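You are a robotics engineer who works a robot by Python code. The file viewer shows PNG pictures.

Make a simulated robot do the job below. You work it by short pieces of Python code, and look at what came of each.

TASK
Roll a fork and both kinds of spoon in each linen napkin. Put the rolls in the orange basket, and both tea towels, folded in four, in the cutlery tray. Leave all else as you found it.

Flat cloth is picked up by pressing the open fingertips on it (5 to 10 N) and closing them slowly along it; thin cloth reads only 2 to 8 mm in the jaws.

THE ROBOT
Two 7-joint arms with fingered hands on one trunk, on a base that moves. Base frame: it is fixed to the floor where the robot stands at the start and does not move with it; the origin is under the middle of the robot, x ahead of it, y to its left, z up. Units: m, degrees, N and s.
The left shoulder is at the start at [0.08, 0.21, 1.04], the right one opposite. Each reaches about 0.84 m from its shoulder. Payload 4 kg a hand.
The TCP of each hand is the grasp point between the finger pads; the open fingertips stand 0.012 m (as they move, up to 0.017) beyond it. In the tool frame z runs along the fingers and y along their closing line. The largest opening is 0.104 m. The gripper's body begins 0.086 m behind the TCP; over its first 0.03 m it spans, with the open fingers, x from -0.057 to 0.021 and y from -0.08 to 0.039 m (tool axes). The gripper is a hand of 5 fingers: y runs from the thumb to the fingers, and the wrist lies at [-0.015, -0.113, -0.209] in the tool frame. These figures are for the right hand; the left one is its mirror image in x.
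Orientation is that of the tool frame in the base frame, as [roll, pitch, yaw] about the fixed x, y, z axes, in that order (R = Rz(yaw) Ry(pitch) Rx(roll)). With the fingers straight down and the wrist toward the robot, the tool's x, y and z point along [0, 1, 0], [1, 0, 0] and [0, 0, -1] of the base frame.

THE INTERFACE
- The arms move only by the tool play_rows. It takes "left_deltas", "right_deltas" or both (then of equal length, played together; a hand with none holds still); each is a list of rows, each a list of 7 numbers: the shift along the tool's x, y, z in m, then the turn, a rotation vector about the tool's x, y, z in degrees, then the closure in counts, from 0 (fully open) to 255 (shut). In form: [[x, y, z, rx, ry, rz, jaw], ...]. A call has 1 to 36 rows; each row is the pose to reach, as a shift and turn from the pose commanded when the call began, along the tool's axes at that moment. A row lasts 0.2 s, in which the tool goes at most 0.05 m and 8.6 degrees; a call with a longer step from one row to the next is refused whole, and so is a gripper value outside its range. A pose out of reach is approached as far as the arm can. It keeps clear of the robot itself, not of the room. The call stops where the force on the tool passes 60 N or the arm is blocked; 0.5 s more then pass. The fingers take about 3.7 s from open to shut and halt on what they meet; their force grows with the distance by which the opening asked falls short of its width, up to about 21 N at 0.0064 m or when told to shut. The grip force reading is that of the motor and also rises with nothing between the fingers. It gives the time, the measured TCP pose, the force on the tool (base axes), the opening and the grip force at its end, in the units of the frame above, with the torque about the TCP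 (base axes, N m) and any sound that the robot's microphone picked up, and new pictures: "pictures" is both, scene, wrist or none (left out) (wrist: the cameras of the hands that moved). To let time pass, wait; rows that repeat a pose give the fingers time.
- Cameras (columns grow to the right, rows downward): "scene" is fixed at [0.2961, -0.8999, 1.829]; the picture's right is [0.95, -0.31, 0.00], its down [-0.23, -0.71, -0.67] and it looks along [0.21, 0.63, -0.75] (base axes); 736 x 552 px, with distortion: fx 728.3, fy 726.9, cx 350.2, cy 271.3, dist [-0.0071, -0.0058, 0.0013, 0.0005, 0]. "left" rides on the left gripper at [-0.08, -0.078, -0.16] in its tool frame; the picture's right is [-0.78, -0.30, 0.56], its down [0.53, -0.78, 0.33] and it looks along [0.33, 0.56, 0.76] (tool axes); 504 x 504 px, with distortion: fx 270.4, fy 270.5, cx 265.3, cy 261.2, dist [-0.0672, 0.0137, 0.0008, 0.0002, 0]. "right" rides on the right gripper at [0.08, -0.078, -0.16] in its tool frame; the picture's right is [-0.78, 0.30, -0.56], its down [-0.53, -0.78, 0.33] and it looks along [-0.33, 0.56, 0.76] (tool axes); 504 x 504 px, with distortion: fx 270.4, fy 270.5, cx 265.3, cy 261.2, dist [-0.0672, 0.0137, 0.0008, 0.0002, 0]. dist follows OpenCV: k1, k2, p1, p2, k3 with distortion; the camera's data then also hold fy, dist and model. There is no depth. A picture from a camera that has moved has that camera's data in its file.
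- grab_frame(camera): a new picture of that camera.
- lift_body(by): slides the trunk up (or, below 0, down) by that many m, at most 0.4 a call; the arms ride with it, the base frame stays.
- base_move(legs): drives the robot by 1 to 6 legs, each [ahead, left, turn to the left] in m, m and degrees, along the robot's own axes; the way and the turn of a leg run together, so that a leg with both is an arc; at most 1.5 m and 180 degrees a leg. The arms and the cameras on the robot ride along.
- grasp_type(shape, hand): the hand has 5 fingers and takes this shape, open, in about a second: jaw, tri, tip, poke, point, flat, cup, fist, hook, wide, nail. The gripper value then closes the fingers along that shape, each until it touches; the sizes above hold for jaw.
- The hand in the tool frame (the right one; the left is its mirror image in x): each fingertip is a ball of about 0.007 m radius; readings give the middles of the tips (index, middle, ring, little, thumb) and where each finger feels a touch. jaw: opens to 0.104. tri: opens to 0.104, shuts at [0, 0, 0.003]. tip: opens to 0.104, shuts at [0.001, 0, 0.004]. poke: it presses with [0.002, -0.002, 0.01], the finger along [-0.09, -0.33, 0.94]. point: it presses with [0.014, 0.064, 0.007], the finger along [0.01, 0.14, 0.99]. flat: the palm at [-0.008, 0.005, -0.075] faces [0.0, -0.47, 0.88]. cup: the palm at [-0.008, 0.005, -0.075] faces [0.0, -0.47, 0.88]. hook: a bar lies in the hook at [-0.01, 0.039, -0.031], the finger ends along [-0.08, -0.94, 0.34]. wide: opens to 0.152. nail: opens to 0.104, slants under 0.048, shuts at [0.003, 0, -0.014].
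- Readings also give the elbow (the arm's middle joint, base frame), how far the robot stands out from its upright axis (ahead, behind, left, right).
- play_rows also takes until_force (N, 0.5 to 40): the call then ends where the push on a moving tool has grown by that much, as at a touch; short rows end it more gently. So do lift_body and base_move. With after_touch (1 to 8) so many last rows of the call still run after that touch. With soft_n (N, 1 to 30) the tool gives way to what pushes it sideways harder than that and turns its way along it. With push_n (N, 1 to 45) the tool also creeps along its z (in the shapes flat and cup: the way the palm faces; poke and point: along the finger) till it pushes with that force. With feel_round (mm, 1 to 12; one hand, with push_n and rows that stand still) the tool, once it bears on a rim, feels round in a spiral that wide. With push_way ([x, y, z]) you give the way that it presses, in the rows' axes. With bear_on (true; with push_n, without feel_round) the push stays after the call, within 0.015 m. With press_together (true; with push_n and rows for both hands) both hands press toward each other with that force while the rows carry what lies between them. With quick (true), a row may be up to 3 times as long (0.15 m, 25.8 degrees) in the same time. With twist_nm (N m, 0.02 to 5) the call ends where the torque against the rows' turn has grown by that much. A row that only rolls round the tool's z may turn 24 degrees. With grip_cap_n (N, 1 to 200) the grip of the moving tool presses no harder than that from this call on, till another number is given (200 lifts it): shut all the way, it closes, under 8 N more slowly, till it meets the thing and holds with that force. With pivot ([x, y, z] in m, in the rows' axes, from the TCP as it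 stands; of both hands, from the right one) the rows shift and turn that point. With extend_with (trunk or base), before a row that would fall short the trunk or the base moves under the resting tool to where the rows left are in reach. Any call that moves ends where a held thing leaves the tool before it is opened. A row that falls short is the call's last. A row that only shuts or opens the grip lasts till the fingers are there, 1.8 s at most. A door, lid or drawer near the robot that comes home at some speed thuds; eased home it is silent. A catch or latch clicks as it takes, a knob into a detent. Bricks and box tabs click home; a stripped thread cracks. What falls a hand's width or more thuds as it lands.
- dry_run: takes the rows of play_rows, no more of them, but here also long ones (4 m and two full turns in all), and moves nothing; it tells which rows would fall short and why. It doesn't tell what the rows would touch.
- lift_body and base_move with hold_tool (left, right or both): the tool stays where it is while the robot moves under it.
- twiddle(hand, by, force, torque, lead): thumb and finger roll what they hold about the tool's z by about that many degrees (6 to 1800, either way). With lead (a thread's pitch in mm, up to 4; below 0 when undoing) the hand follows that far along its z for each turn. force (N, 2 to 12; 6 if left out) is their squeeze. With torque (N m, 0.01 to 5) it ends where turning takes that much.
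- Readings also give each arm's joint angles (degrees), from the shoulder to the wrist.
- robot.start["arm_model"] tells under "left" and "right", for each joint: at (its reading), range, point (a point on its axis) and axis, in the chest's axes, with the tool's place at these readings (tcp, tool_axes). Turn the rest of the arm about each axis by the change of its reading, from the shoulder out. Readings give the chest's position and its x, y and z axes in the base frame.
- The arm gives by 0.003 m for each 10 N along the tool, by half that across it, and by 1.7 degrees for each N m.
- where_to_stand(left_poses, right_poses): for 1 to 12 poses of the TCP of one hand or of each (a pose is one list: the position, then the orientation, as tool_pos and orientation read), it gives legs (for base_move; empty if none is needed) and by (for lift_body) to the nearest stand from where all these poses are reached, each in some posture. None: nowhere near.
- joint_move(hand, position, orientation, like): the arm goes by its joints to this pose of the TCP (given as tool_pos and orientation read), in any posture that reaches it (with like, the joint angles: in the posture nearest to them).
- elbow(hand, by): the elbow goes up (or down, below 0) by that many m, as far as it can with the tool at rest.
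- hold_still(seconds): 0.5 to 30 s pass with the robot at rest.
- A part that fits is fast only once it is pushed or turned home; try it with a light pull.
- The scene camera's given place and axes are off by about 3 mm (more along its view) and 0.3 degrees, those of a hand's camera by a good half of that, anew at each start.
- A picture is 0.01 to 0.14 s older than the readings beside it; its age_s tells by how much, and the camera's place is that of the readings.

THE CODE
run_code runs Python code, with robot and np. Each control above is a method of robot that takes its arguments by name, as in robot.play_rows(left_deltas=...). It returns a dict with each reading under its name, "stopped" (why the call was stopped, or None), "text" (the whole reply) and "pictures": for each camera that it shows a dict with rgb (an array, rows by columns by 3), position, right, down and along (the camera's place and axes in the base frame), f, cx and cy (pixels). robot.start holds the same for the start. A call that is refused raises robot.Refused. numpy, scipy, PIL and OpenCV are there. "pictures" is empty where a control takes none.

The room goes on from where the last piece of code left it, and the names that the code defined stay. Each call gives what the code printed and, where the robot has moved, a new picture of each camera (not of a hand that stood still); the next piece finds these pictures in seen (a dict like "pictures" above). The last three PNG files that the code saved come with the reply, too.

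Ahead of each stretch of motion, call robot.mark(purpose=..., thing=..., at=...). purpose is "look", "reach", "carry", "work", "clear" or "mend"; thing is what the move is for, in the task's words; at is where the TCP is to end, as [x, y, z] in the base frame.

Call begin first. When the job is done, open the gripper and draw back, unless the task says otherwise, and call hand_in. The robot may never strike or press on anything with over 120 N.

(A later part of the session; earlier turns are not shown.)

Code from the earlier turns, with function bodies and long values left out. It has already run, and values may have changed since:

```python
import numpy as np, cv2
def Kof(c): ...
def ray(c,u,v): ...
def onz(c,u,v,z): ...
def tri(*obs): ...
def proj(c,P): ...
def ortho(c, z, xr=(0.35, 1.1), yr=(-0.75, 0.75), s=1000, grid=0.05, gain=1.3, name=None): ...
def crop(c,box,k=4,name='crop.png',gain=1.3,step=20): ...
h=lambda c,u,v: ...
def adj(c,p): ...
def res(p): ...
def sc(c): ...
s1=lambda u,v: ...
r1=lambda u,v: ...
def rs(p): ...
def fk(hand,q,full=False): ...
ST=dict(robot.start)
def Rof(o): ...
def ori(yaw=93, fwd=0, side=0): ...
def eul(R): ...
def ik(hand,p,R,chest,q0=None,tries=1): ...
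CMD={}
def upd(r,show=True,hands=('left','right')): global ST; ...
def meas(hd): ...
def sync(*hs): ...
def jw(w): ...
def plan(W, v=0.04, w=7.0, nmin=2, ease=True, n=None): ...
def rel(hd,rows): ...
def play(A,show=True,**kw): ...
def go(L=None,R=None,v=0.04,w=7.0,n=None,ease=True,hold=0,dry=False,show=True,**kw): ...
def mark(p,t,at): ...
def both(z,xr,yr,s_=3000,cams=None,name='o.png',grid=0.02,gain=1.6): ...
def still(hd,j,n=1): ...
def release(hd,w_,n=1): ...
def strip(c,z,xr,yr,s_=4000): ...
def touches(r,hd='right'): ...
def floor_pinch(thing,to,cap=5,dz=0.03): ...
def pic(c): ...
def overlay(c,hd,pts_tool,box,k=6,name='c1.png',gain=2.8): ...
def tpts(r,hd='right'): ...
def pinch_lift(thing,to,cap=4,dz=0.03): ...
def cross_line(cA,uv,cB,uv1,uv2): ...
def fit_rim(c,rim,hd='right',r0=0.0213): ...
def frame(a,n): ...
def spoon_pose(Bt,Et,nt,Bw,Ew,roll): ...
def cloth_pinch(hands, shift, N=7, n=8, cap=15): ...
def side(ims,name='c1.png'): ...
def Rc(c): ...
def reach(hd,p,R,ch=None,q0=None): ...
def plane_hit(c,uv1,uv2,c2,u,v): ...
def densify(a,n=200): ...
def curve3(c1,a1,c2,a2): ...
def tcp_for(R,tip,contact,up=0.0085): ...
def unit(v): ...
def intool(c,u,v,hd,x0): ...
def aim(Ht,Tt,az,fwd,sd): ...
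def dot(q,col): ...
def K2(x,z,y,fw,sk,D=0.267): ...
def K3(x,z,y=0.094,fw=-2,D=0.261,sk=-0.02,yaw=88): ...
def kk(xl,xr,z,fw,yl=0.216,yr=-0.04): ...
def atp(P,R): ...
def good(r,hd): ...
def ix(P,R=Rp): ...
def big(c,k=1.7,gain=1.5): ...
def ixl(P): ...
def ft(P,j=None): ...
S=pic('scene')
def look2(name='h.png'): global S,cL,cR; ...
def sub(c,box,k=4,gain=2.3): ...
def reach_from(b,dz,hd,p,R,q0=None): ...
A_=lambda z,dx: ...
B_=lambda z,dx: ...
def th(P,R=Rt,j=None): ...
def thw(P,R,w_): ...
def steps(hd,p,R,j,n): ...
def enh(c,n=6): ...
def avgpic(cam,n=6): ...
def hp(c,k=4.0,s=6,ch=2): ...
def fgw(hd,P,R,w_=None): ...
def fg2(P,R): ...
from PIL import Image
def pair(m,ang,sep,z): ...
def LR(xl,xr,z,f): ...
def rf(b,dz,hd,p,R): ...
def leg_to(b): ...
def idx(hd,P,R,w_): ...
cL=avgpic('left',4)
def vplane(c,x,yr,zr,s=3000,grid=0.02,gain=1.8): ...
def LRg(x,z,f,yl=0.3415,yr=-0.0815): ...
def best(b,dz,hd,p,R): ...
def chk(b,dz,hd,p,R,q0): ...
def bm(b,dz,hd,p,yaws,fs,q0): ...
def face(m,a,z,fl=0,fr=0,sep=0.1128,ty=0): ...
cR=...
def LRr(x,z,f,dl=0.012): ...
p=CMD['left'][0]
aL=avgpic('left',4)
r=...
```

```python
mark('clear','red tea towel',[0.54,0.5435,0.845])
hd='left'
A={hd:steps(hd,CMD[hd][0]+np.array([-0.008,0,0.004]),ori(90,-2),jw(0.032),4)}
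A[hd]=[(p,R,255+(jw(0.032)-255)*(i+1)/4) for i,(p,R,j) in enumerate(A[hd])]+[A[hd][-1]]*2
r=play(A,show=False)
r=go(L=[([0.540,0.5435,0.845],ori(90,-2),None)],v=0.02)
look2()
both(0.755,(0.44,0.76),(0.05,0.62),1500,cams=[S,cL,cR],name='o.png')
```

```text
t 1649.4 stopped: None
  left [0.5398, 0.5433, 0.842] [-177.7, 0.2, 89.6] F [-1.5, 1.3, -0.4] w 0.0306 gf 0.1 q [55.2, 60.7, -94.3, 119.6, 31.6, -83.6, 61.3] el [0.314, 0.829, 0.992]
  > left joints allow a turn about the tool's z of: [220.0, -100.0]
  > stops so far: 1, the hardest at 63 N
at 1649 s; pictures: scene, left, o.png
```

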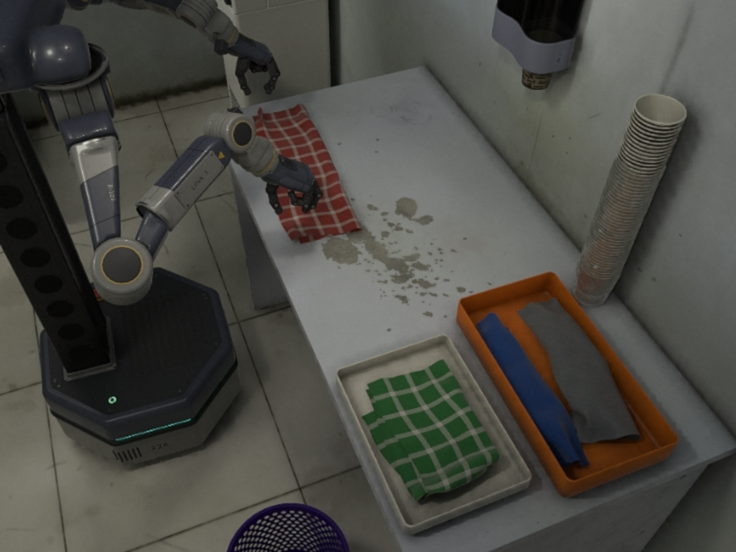

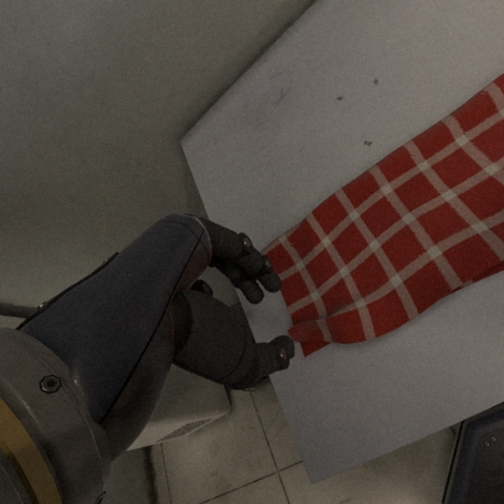

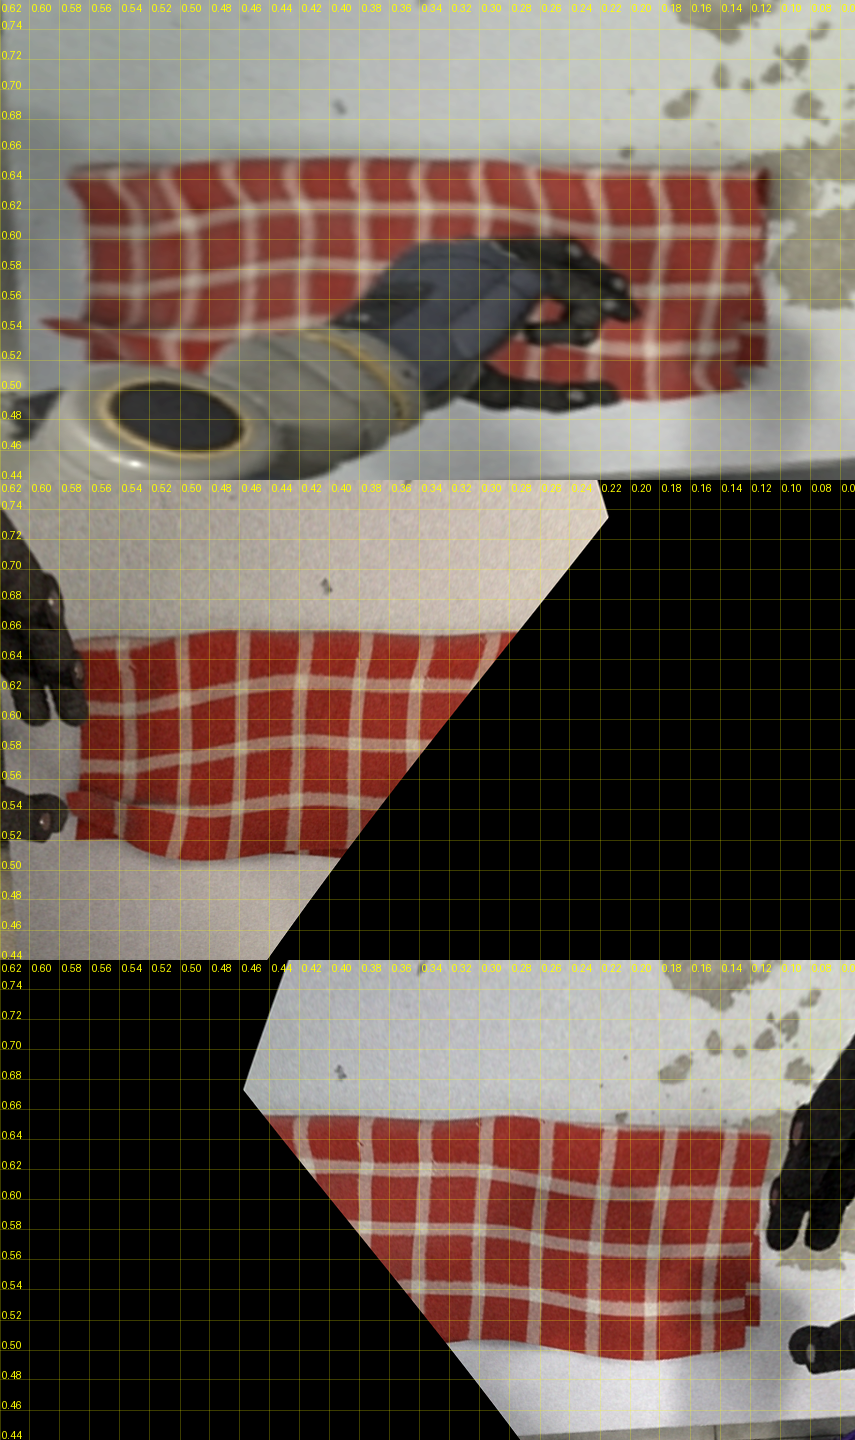

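```python
aL=avgpic('left',6);aS=avgpic('scene',6)
I=Image.new('RGB',(1560,900));I.paste(sub(aL,(240,220,420,400),4,2.6),(0,0));I.paste(sub(aS,(235,85,335,185),8,1.8),(740,0));I.save('h.png')
RLm=ori(0,0,0);RRm=ori(180,0,-5)
print(RLm.as_euler('xyz',degrees=True),RRm.as_euler('xyz',degrees=True))
ym=0.339
WL=[([0.59,0.45,0.85],ori(42,0),jw(0.056)),([0.638,ym+0.01,0.82],RLm,jw(0.056)),([0.638,ym,0.785],RLm,jw(0.056))]
WR=[([0.515,0.22,0.85],ori(138,0,-3),jw(0.056)),([0.525,ym-0.01,0.82],RRm,jw(0.056)),([0.525,ym,0.785],RRm,jw(0.056))]
r=go(L=WL,R=WR,v=0.03,w=8,dry=True)
```

```text
[180.   0.   0.] [180.   5. 180.]
15 rows; every row is in reach
left fingertips at the last pose, as now bent (base frame): [[0.628, 0.315, 0.778], [0.646, 0.315, 0.778], [0.662, 0.345, 0.837], [0.673, 0.346, 0.844], [0.637, 0.362, 0.779]]
right fingertips at the last pose, as now bent (base frame): [[0.517, 0.364, 0.78], [0.535, 0.364, 0.781], [0.545, 0.332, 0.842], [0.556, 0.331, 0.849], [0.526, 0.313, 0.781]]
at 1649 s; pictures: scene, h.png
```

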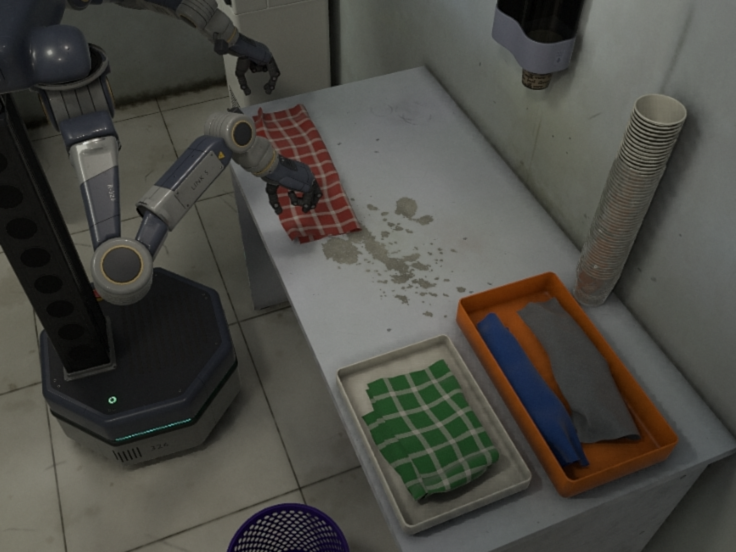

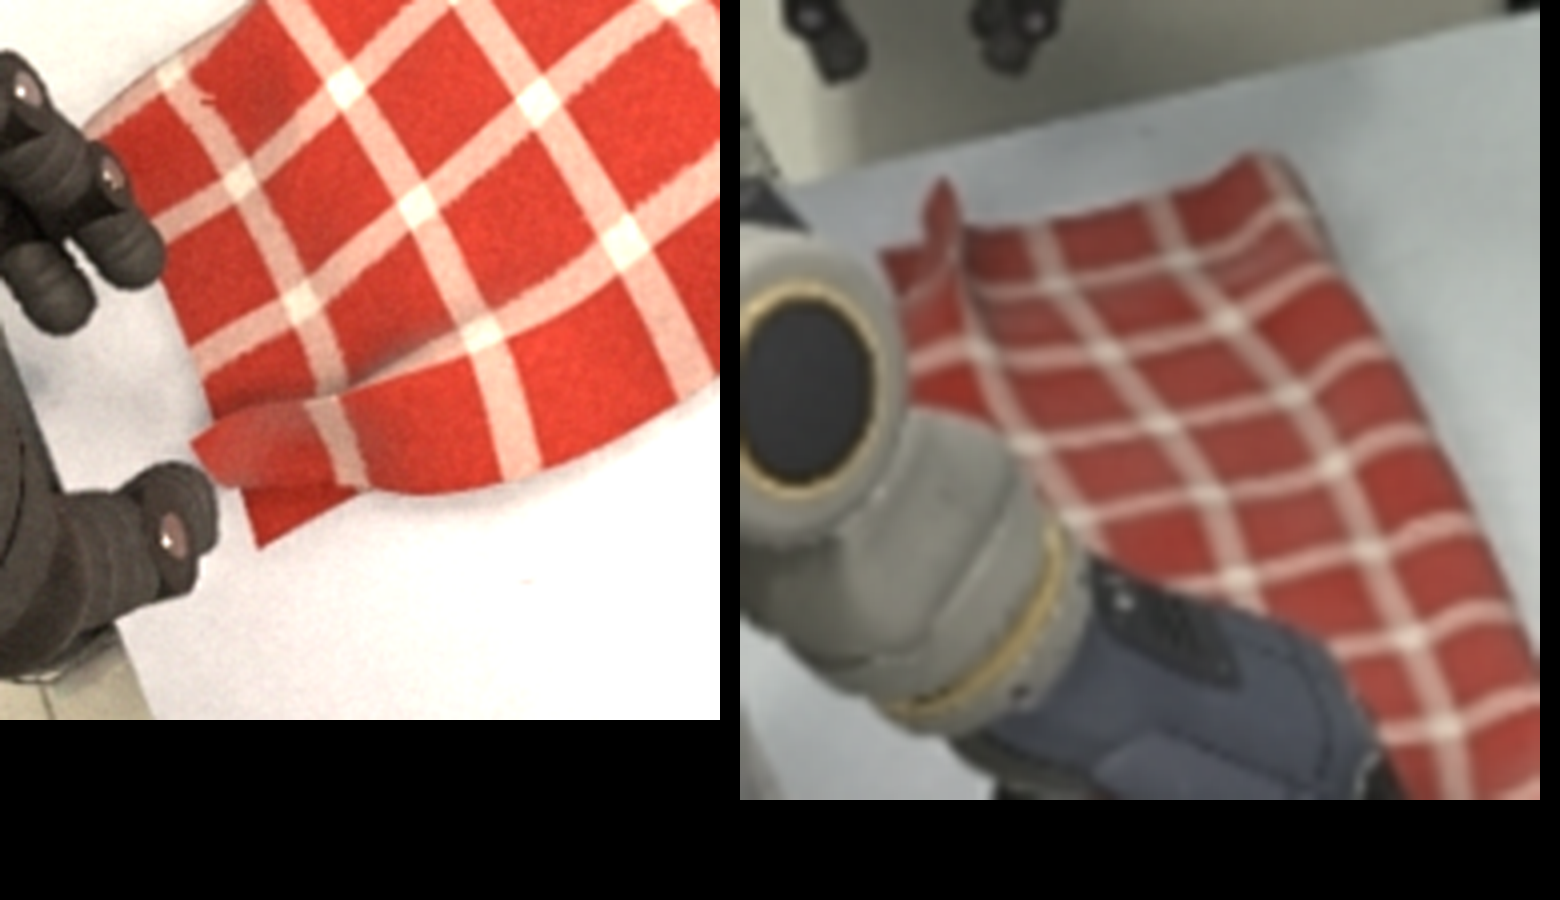

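```python
mark('reach','red tea towel',[0.638,0.338,0.772])
WL=[([0.59,0.45,0.85],ori(42,0),jw(0.056)),([0.638,0.345,0.82],RLm,jw(0.056)),([0.638,0.338,0.785],RLm,jw(0.056))]
WR=[([0.515,0.22,0.85],ori(138,0,-3),jw(0.056)),([0.525,0.335,0.82],RRm,jw(0.056)),([0.525,0.342,0.785],RRm,jw(0.056))]
r=go(L=WL,R=WR,v=0.03,w=8)
look2()
both(0.757,(0.44,0.76),(0.05,0.62),1500,cams=[S,cL,cR],name='o.png')
```

```text
t 1652.9 stopped: None
  left [0.637, 0.3374, 0.7821] [180.0, 0.3, -0.3] F [-0.8, 0.0, 1.2] w 0.0548 gf 0.0 q [10.5, 66.6, -80.4, 55.0, 95.7, -60.6, -56.1] el [0.447, 0.671, 1.015]
  right [0.5252, 0.3416, 0.7849] [-179.9, 4.9, 179.7] F [-0.3, 1.1, -0.9] w 0.0554 gf 0.1 q [45.8, 61.7, -96.0, 96.9, 82.2, -56.5, -44.9] el [0.353, -0.022, 0.997]
  > left joints allow a turn about the tool's z of: [40.0, -90.0]
  > right joints allow a turn about the tool's z of: [130.0, -100.0]
  > stops so far: 1, the hardest at 63 N
at 1653 s; pictures: scene, right, left, o.png
```

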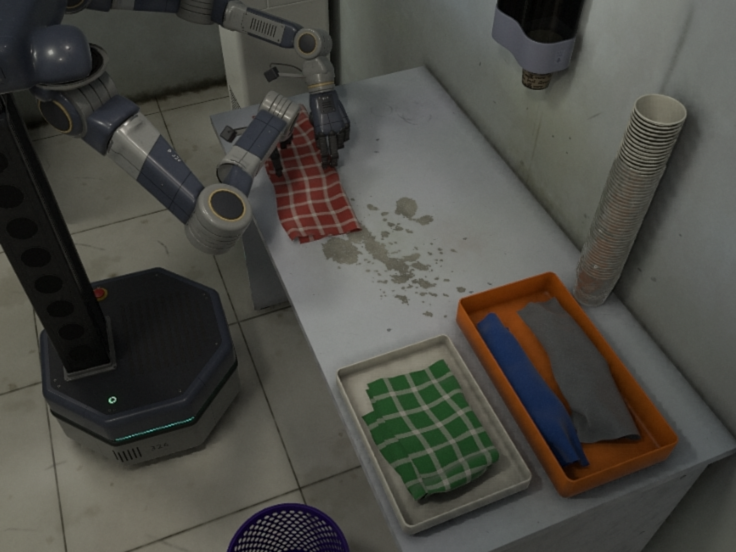

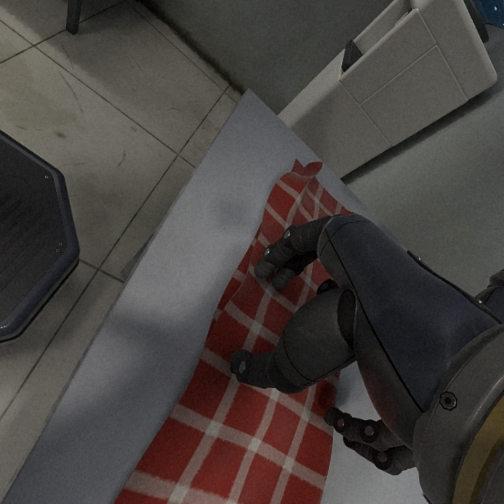

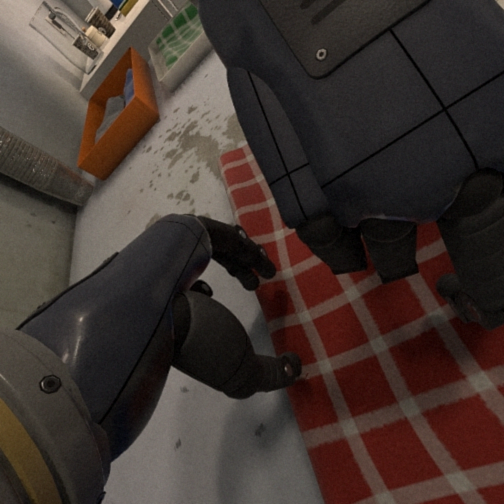

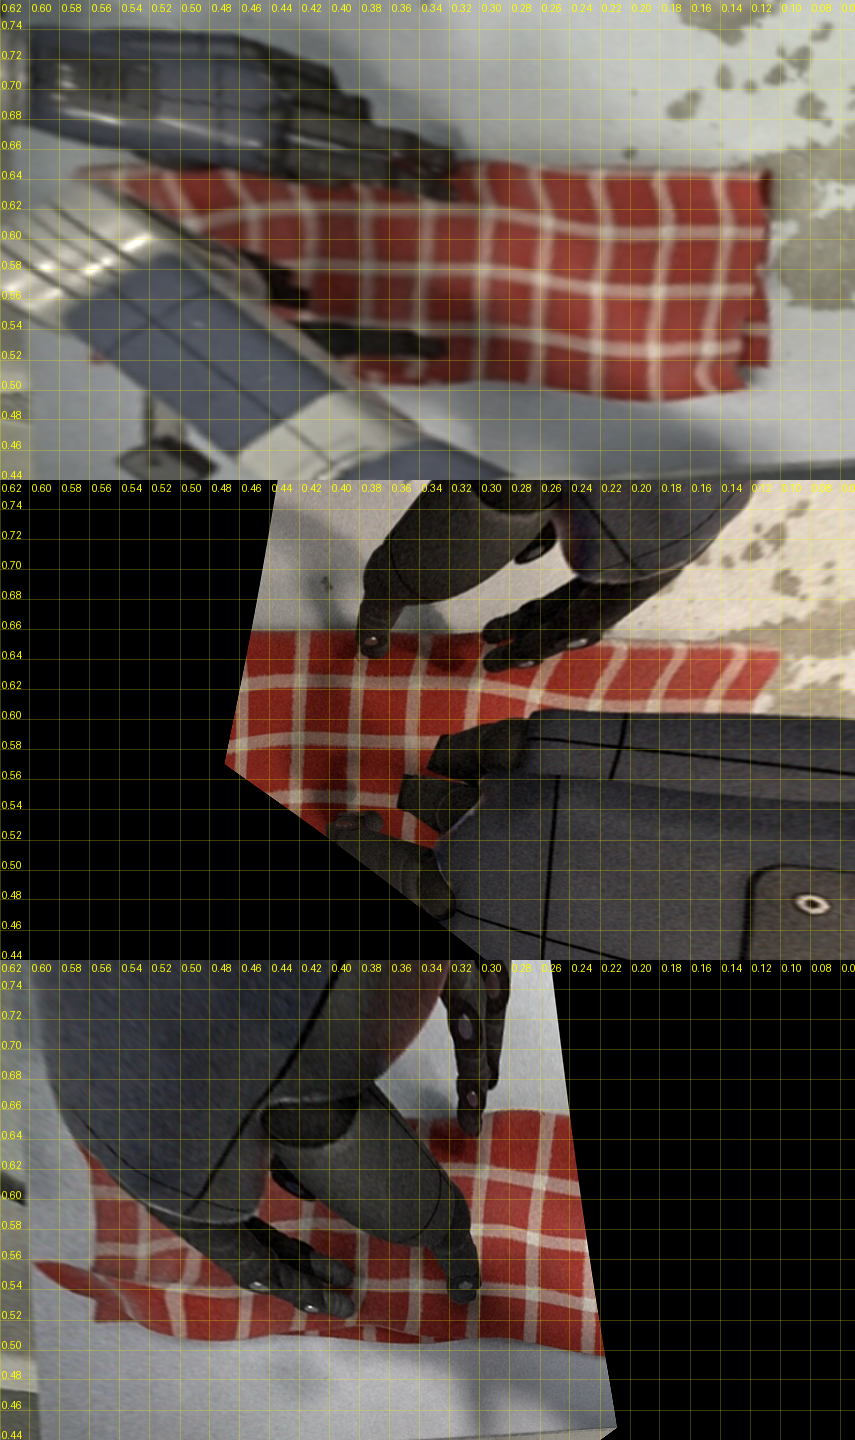

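```python
r=go(L=[([0.641,0.3385,0.772],RLm,None)],R=[([0.528,0.3415,0.770],RRm,None)],v=0.012,show=False)
r=cloth_pinch(['left','right'],[0,0,0],N=8,n=12,cap=18)
print(good(r,'left'),good(r,'right'))
sync()
pl=CMD['left'][0].copy();pr=CMD['right'][0].copy();print(pl,pr)
```

```text
t 1655.2 stopped: None
  left [0.6401, 0.3374, 0.7628] [179.8, 0.3, -0.2] F [-0.8, 0.5, 5.9] w 0.0554 gf 0.1 q [9.0, 64.6, -79.6, 51.3, 95.7, -59.6, -59.4] el [0.444, 0.664, 1.006]
  right [0.5289, 0.3419, 0.7633] [179.7, 4.9, 179.7] F [-1.4, 0.7, 9.8] w 0.0554 gf 0.0 q [45.6, 59.0, -97.1, 93.5, 81.7, -54.9, -48.4] el [0.349, -0.017, 0.985]
  > left_mean force: [-0.71, -0.29, 2.87]
  > right_mean force: [-0.97, 1.23, 4.68]
  > left joints allow a turn about the tool's z of: [40.0, -100.0]
  > right joints allow a turn about the tool's z of: [140.0, -90.0]
  > stops so far: 1, the hardest at 63 N
t 1657.8 stopped: stopped in row 5 (left hand): the held thing left the tool; the commanded pose is now the measured one
  left [0.6399, 0.3357, 0.7637] [179.5, 0.4, -0.2] F [-1.4, 0.0, 5.8] w 0.0328 gf 0.0 q [9.0, 64.6, -79.3, 51.5, 95.7, -59.6, -59.3] el [0.444, 0.664, 1.005]
  right [0.5293, 0.3423, 0.7629] [179.5, 4.9, 179.6] F [-0.5, 1.8, 3.5] w 0.0198 gf 7.7 q [45.7, 58.8, -97.1, 93.6, 81.6, -54.9, -48.3] el [0.348, -0.017, 0.984]
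  > left_mean force: [-0.05, -0.79, 6.94]
  > right_mean force: [-0.63, 1.99, 7.06]
  > left joints allow a turn about the tool's z of: [40.0, -90.0]
  > right joints allow a turn about the tool's z of: [140.0, -100.0]
  > stops so far: 1, the hardest at 63 N
  > stopped in row 5 (left hand): the held thing left the tool; the commanded pose is now the measured one
left [[-0.0092, 0.0265, 0.0046], [0.008, 0.0254, 0.0049], [0.0248, -0.0073, -0.056], [0.0358, -0.0087, -0.0622], [0.0003, -0.0306, 0.0041]]
right [[0.0076, 0.0147, 0.0031], [-0.0089, 0.0153, 0.0013], [-0.0234, -0.0074, -0.0643], [-0.0363, -0.007, -0.0687], [0.0011, -0.0093, 0.0007]]
(0.0565, 0.0579) (0.025, 0.025)
[0.6399 0.3357 0.7637] [0.5293 0.3423 0.7629]
at 1658 s; pictures: scene, right, left
```

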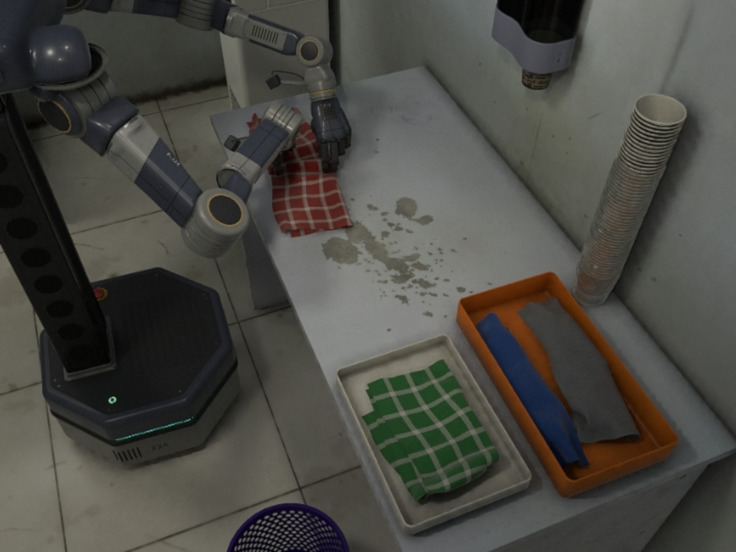

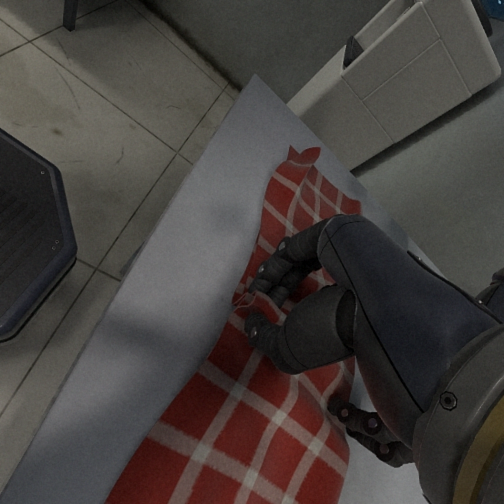

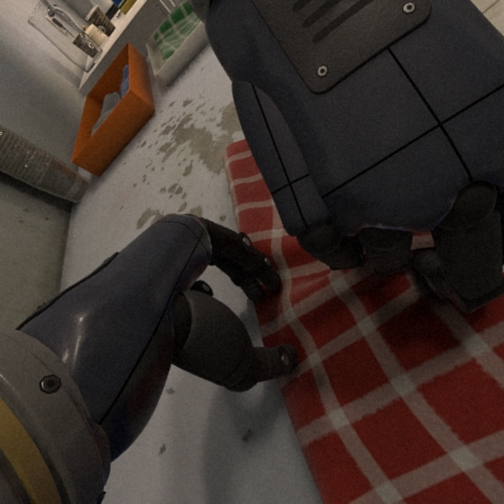

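```python
A={}
for hd,w0 in (('left',0.033),('right',0.012)):
    p,R=CMD[hd];j0=jw(w0);n=8
    A[hd]=[(p,R,j0+(255-j0)*i/n) for i in range(1,n+1)];A[hd]+=[A[hd][-1]]*3
r=play(A,push_n=8,grip_cap_n=18)
for hd in ('left','right'):print(hd,r[hd+'_fingertips'],good(r,hd))
sync()
```

```text
t 1663.9 stopped: None
  left [0.6396, 0.3352, 0.7619] [179.4, 0.4, -0.3] F [0.1, 0.6, 8.1] w 0.0092 gf 17.5 q [8.7, 64.2, -79.0, 50.9, 95.6, -59.6, -59.8] el [0.444, 0.662, 1.004]
  right [0.5294, 0.3425, 0.7629] [179.5, 5.0, 179.6] F [-0.7, 0.0, 9.1] w 0.0066 gf 17.6 q [45.7, 58.6, -96.9, 93.4, 81.6, -54.9, -48.6] el [0.348, -0.016, 0.983]
  > left_mean force: [0.07, -0.06, 7.92]
  > right_mean force: [-0.67, 1.04, 7.79]
  > left joints allow a turn about the tool's z of: [40.0, -90.0]
  > right joints allow a turn about the tool's z of: [140.0, -100.0]
  > stops so far: 1, the hardest at 63 N
left [[-0.0084, 0.0112, 0.0032], [0.0096, 0.0089, 0.0014], [0.0256, -0.004, -0.0652], [0.0374, -0.0059, -0.0704], [-0.0015, -0.0057, 0.0004]] (0.0184, 0.0185)
right [[0.0079, 0.0098, 0.003], [-0.0098, 0.0093, 0.0038], [-0.0251, -0.0037, -0.0662], [-0.0363, -0.0062, -0.0698], [0.0026, -0.0069, 0.0027]] (0.0175, 0.0175)
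at 1664 s; pictures: scene, right, left
```

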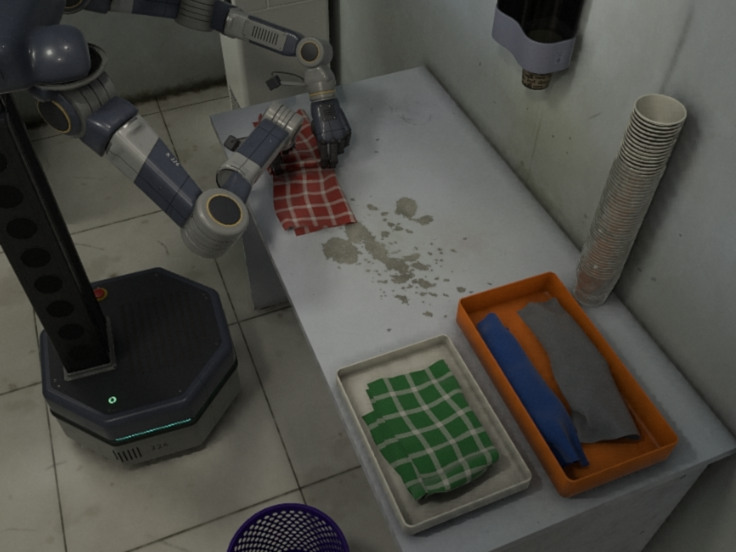

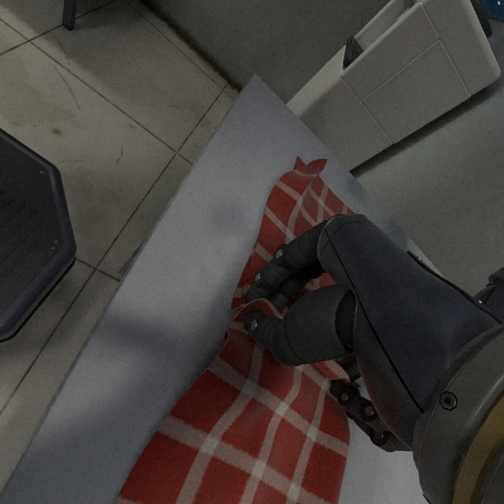

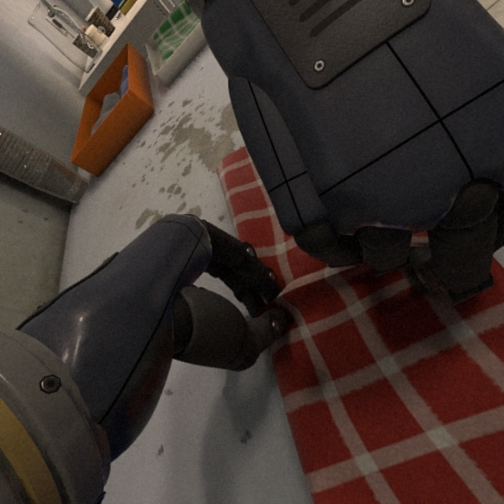

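```python
mark('work','red tea towel',[0.641,0.338,1.05])
r=go(L=[([0.641,0.337,0.805],RLm,None)],R=[([0.528,0.341,0.805],RRm,None)],v=0.012)
print(good(r,'left'),good(r,'right'))
aL=avgpic('left',4);aR=avgpic('right',4);aS=avgpic('scene',4)
I=Image.new('RGB',(1500,1000));I.paste(sub(aR,(140,140,390,470),3,2.8),(0,0));I.paste(sub(aL,(200,140,450,470),3,2.8),(750,0));I.save('h.png')
```

```text
t 1665.7 stopped: None
  left [0.6415, 0.3384, 0.8014] [-179.9, 0.0, 0.1] F [-2.2, -0.3, 1.0] w 0.0081 gf 18.5 q [10.6, 67.7, -78.0, 56.1, 94.0, -62.8, -54.2] el [0.449, 0.672, 1.02]
  right [0.5284, 0.3401, 0.801] [-179.8, 5.0, 179.9] F [-0.1, 1.0, -1.7] w 0.0062 gf 17.9 q [45.4, 62.5, -93.2, 97.6, 83.0, -59.3, -44.4] el [0.355, -0.022, 1.0]
  > left joints allow a turn about the tool's z of: [40.0, -90.0]
  > right joints allow a turn about the tool's z of: [130.0, -90.0]
  > stops so far: 1, the hardest at 63 N
(0.0168, 0.0185) (0.0172, 0.0172)
at 1666 s; pictures: scene, right, left, h.png
```

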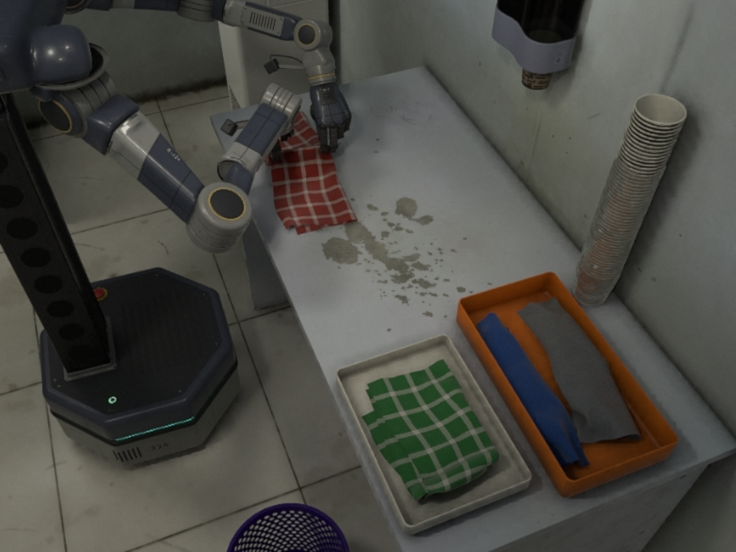

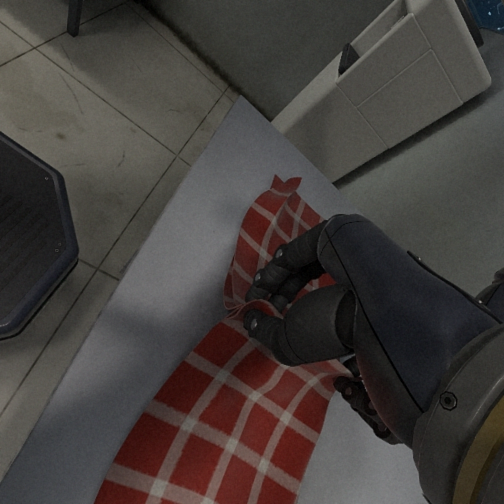

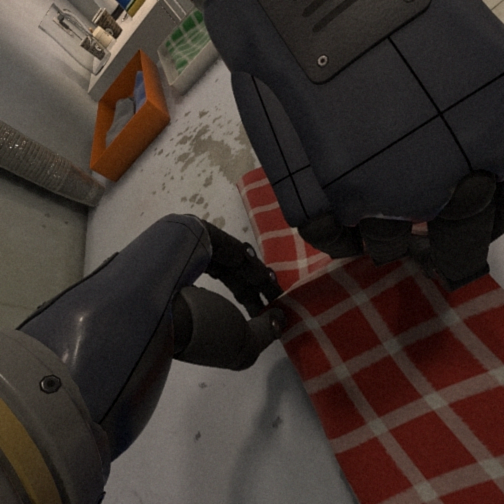

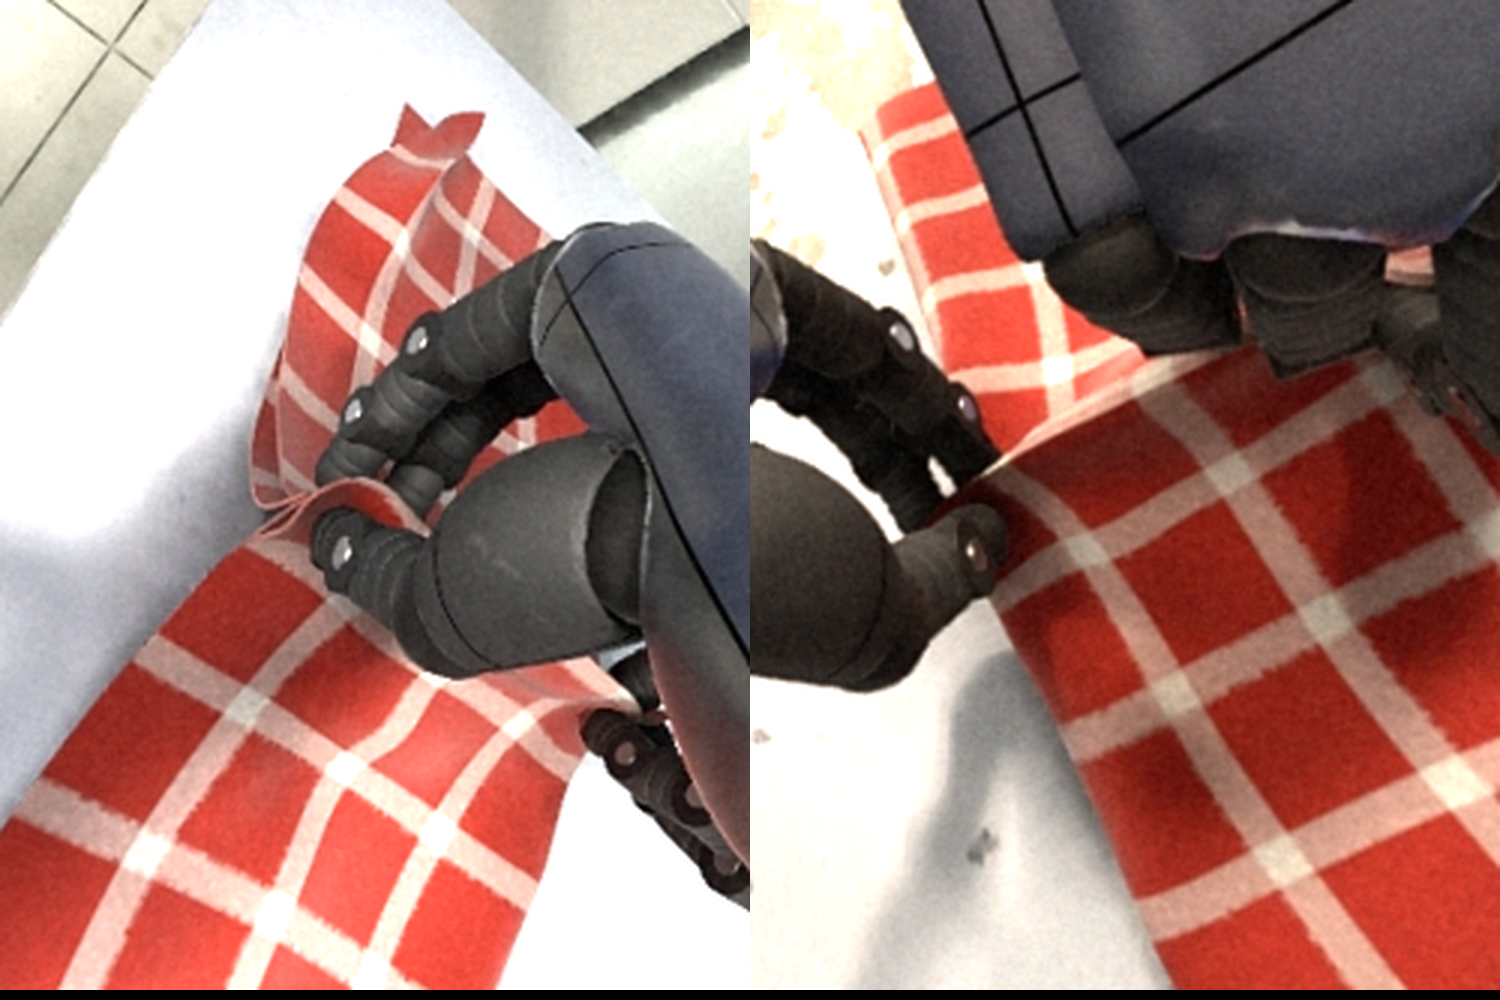

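```python
r=go(L=[([0.641,0.339,1.05],RLm,None)],R=[([0.528,0.339,1.05],RRm,None)],v=0.022)
print(good(r,'left'),good(r,'right'))
aL=avgpic('left',4);aR=avgpic('right',4);aS=avgpic('scene',4)
I=Image.new('RGB',(1500,1000));I.paste(sub(aR,(140,140,390,470),3,2.8),(0,0));I.paste(sub(aL,(200,140,450,470),3,2.8),(750,0));I.save('h.png')
sub(aS,(220,20,400,220),5,1.8).save('s.png')
print(ST['robot x, y, heading'],leg_to((0.268,0.102,-38)))
```

```text
t 1669.1 stopped: None
  left [0.6416, 0.3392, 1.0469] [-179.9, 0.0, 0.1] F [-1.3, -0.5, 0.3] w 0.0081 gf 17.9 q [9.1, 93.3, -66.8, 56.8, 104.2, -83.2, -40.4] el [0.475, 0.668, 1.147]
  right [0.5286, 0.3399, 1.0463] [-179.7, 5.0, 179.9] F [-1.7, 0.8, -3.0] w 0.0062 gf 18.2 q [38.4, 90.3, -64.1, 98.1, 107.6, -80.9, -28.8] el [0.406, -0.019, 1.13]
  > left joints allow a turn about the tool's z of: [40.0, -100.0]
  > right joints allow a turn about the tool's z of: [40.0, -90.0]
  > stops so far: 1, the hardest at 63 N
(0.0157, 0.0163) (0.0172, 0.0172)
[0.1025, 0.3894, 0.1] [0.2498613975045521, -0.21807863727809804, -38.1]
at 1670 s; pictures: scene, right, left, h.png, s.png
```

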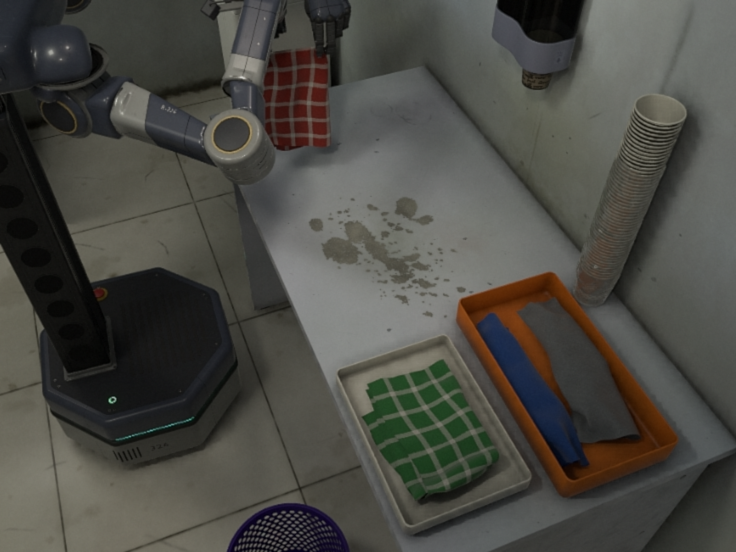

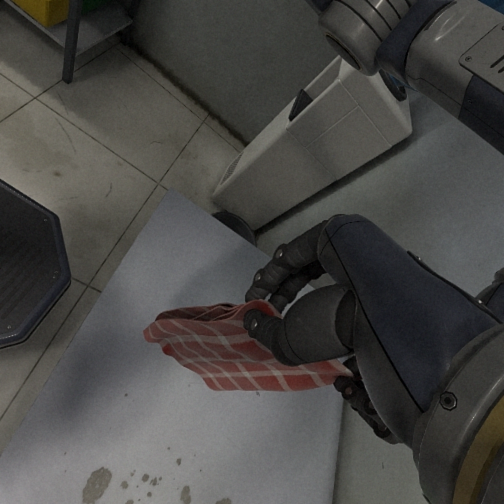

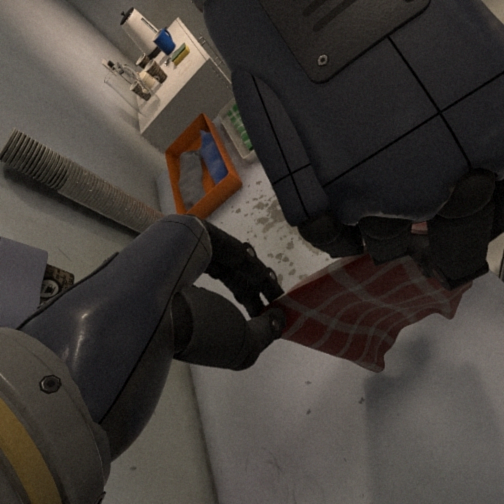

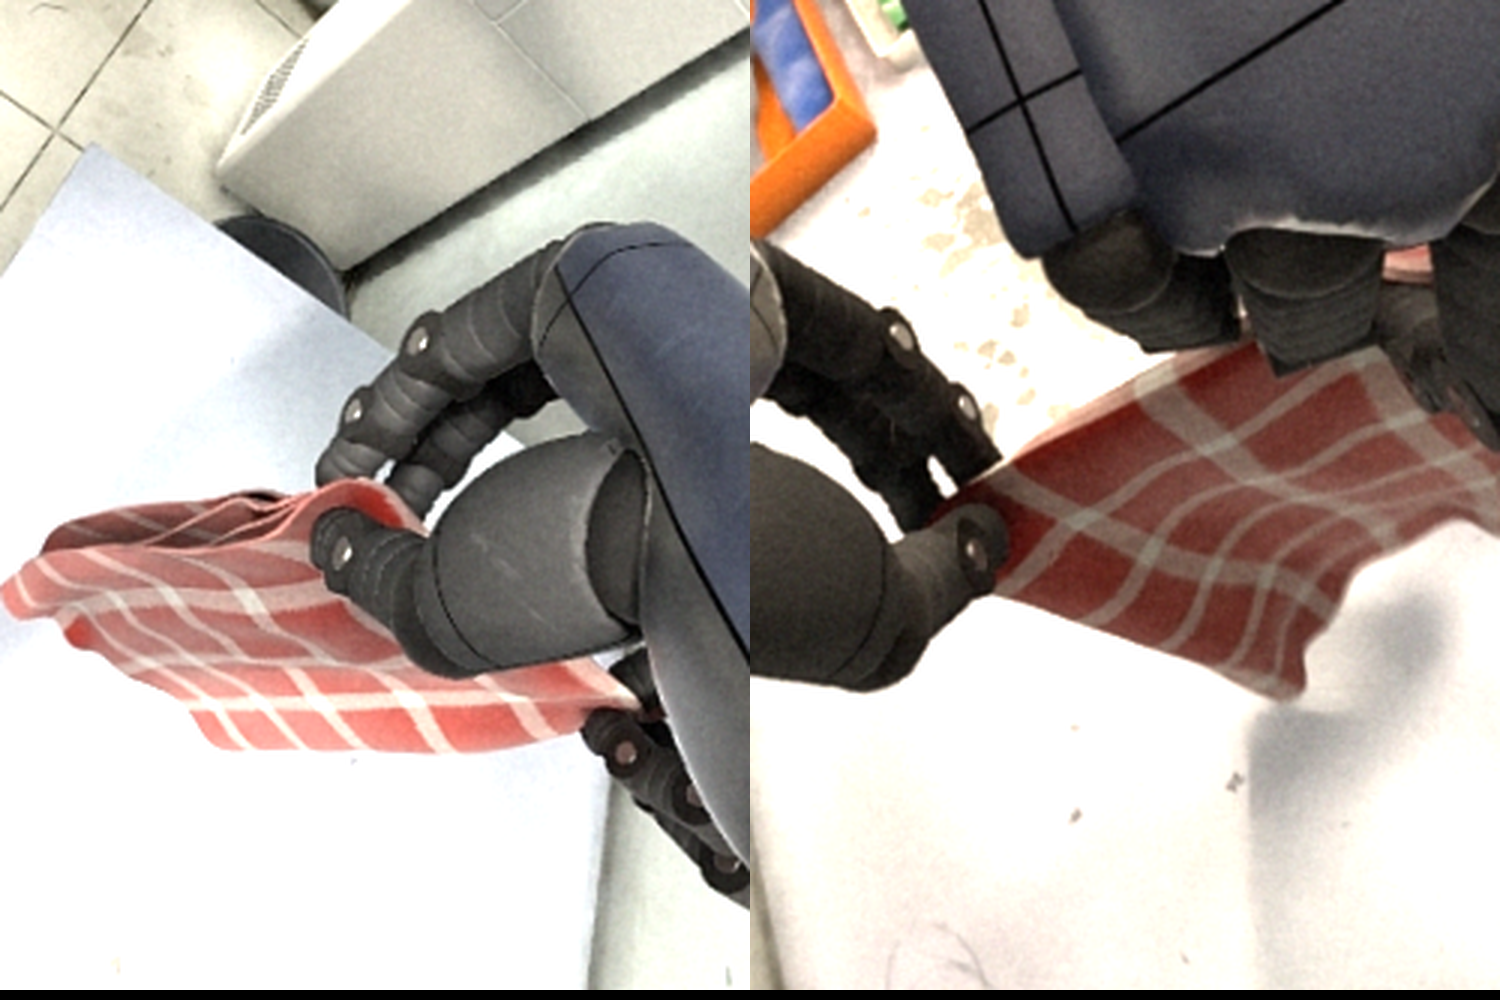

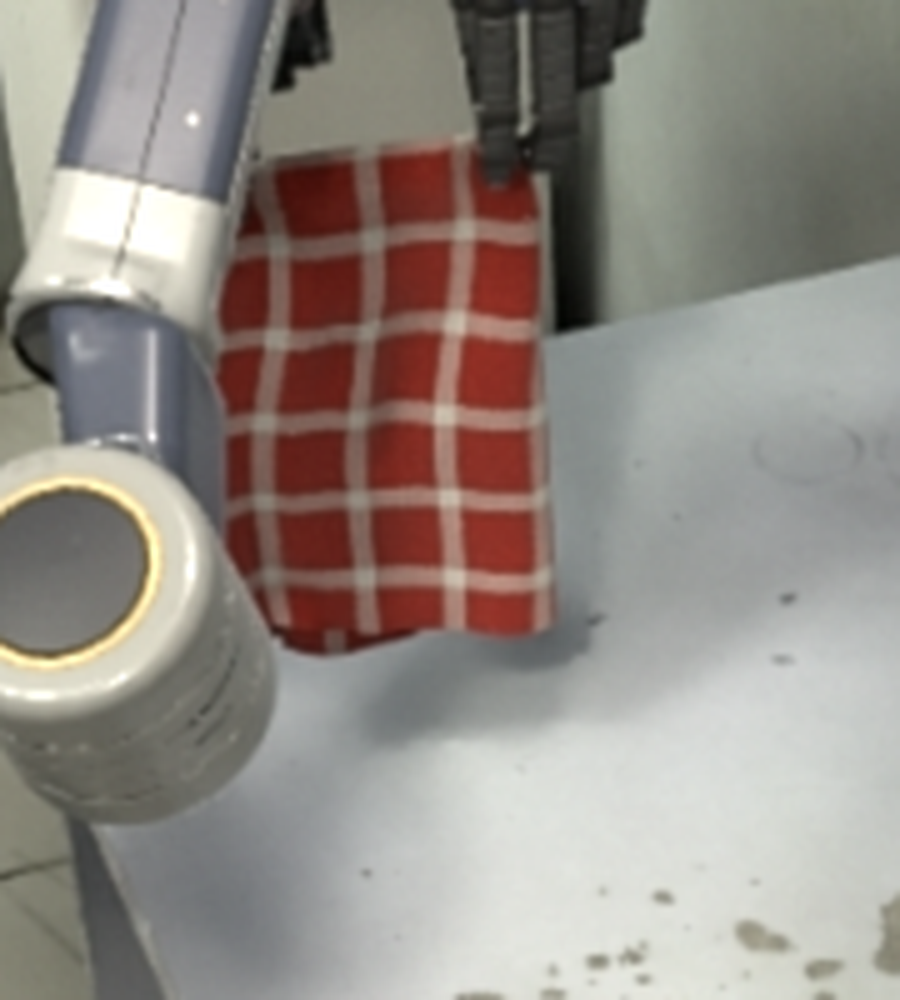

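```python
mark('carry','red tea towel',[0.66,-0.176,1.048])
r=robot.base_move(legs=[leg_to((0.268,0.102,-38))]);upd(r);sync()
print(good(r,'left'),good(r,'right'),ST['robot x, y, heading'])
pl,pr=CMD['left'][0],CMD['right'][0];mid=(pl+pr)/2;d=pl-pr
print(mid,np.degrees(np.arctan2(d[1],d[0])),np.linalg.norm(d))
```

```text
t 1672.3 stopped: None
  left [0.6441, -0.2752, 1.0462] [-179.8, 0.1, -38.8] F [0.2, -0.1, 0.2] w 0.0048 gf 18.1 q [9.1, 93.3, -66.8, 56.7, 104.2, -83.2, -40.4] el [0.72, 0.087, 1.1459]
  right [0.5573, -0.2031, 1.0453] [-179.8, 4.9, 141.0] F [-1.3, 1.7, -0.9] w 0.0062 gf 18.2 q [38.3, 90.2, -64.2, 98.0, 107.5, -80.8, -28.8] el [0.237, -0.405, 1.13]
  > stops so far: 1, the hardest at 63 N
(0.0165, 0.0168) (0.0172, 0.0172) [0.2581, 0.1063, -38.6]
[ 0.6007  -0.23915  1.04575] -39.71455325061742 0.11284263378705761
at 1672 s; pictures: scene, right, left
```

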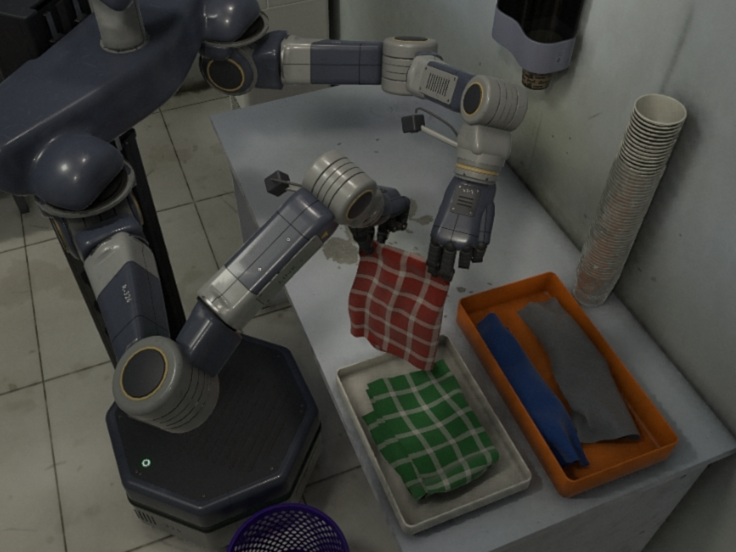

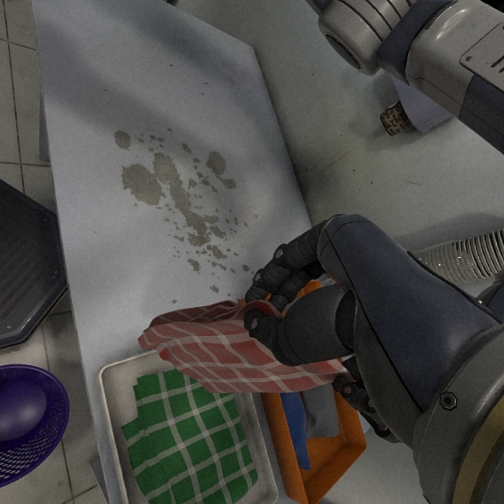

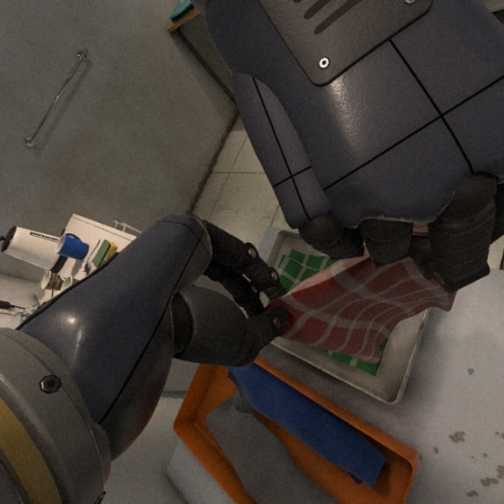

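```python
W=[face((0.602,-0.222),-26,1.048,1.5,0,ty=0),face((0.603,-0.2),-12,1.048,3,0,ty=-1.5),face((0.604,-0.18),2.5,1.048,5,0,ty=-3)]
WL=[w[0] for w in W];WR=[w[1] for w in W]
r=go(L=WL,R=WR,v=0.025,w=5,dry=True)
b=tuple(ST['robot x, y, heading'])
for w in [face((0.606,-0.25),2.5,0.965,8,-3,ty=-4),face((0.609,-0.34),2.5,0.905,12,-7,ty=-5),face((0.612,-0.42),2.5,0.842,16,-10,ty=-6),face((0.612,-0.43),2.5,0.795,12,-3,ty=-6),face((0.612,-0.46),2.5,0.81,14,-6,ty=-6)]:
    print([chk(b,-0.058,hd,x[0],x[1],ST[hd+'_joint angles']) for hd,x in zip(('left','right'),w)])
```

```text
11 rows; every row is in reach
left fingertips at the last pose, as now bent (base frame): [[0.65, -0.188, 1.045], [0.67, -0.181, 1.048], [0.684, -0.165, 1.113], [0.696, -0.162, 1.117], [0.656, -0.173, 1.047]]
right fingertips at the last pose, as now bent (base frame): [[0.54, -0.173, 1.045], [0.558, -0.174, 1.046], [0.567, -0.186, 1.116], [0.578, -0.188, 1.121], [0.546, -0.188, 1.046]]
[(0.0, 39), (0.0, 10)]
[(0.006, 0), (0.0, 5)]
[(0.191, 0), (0.0, 7)]
[(0.396, 0), (0.0, 10)]
[(0.329, 0), (0.0, 11)]
at 1674 s; pictures: scene
```

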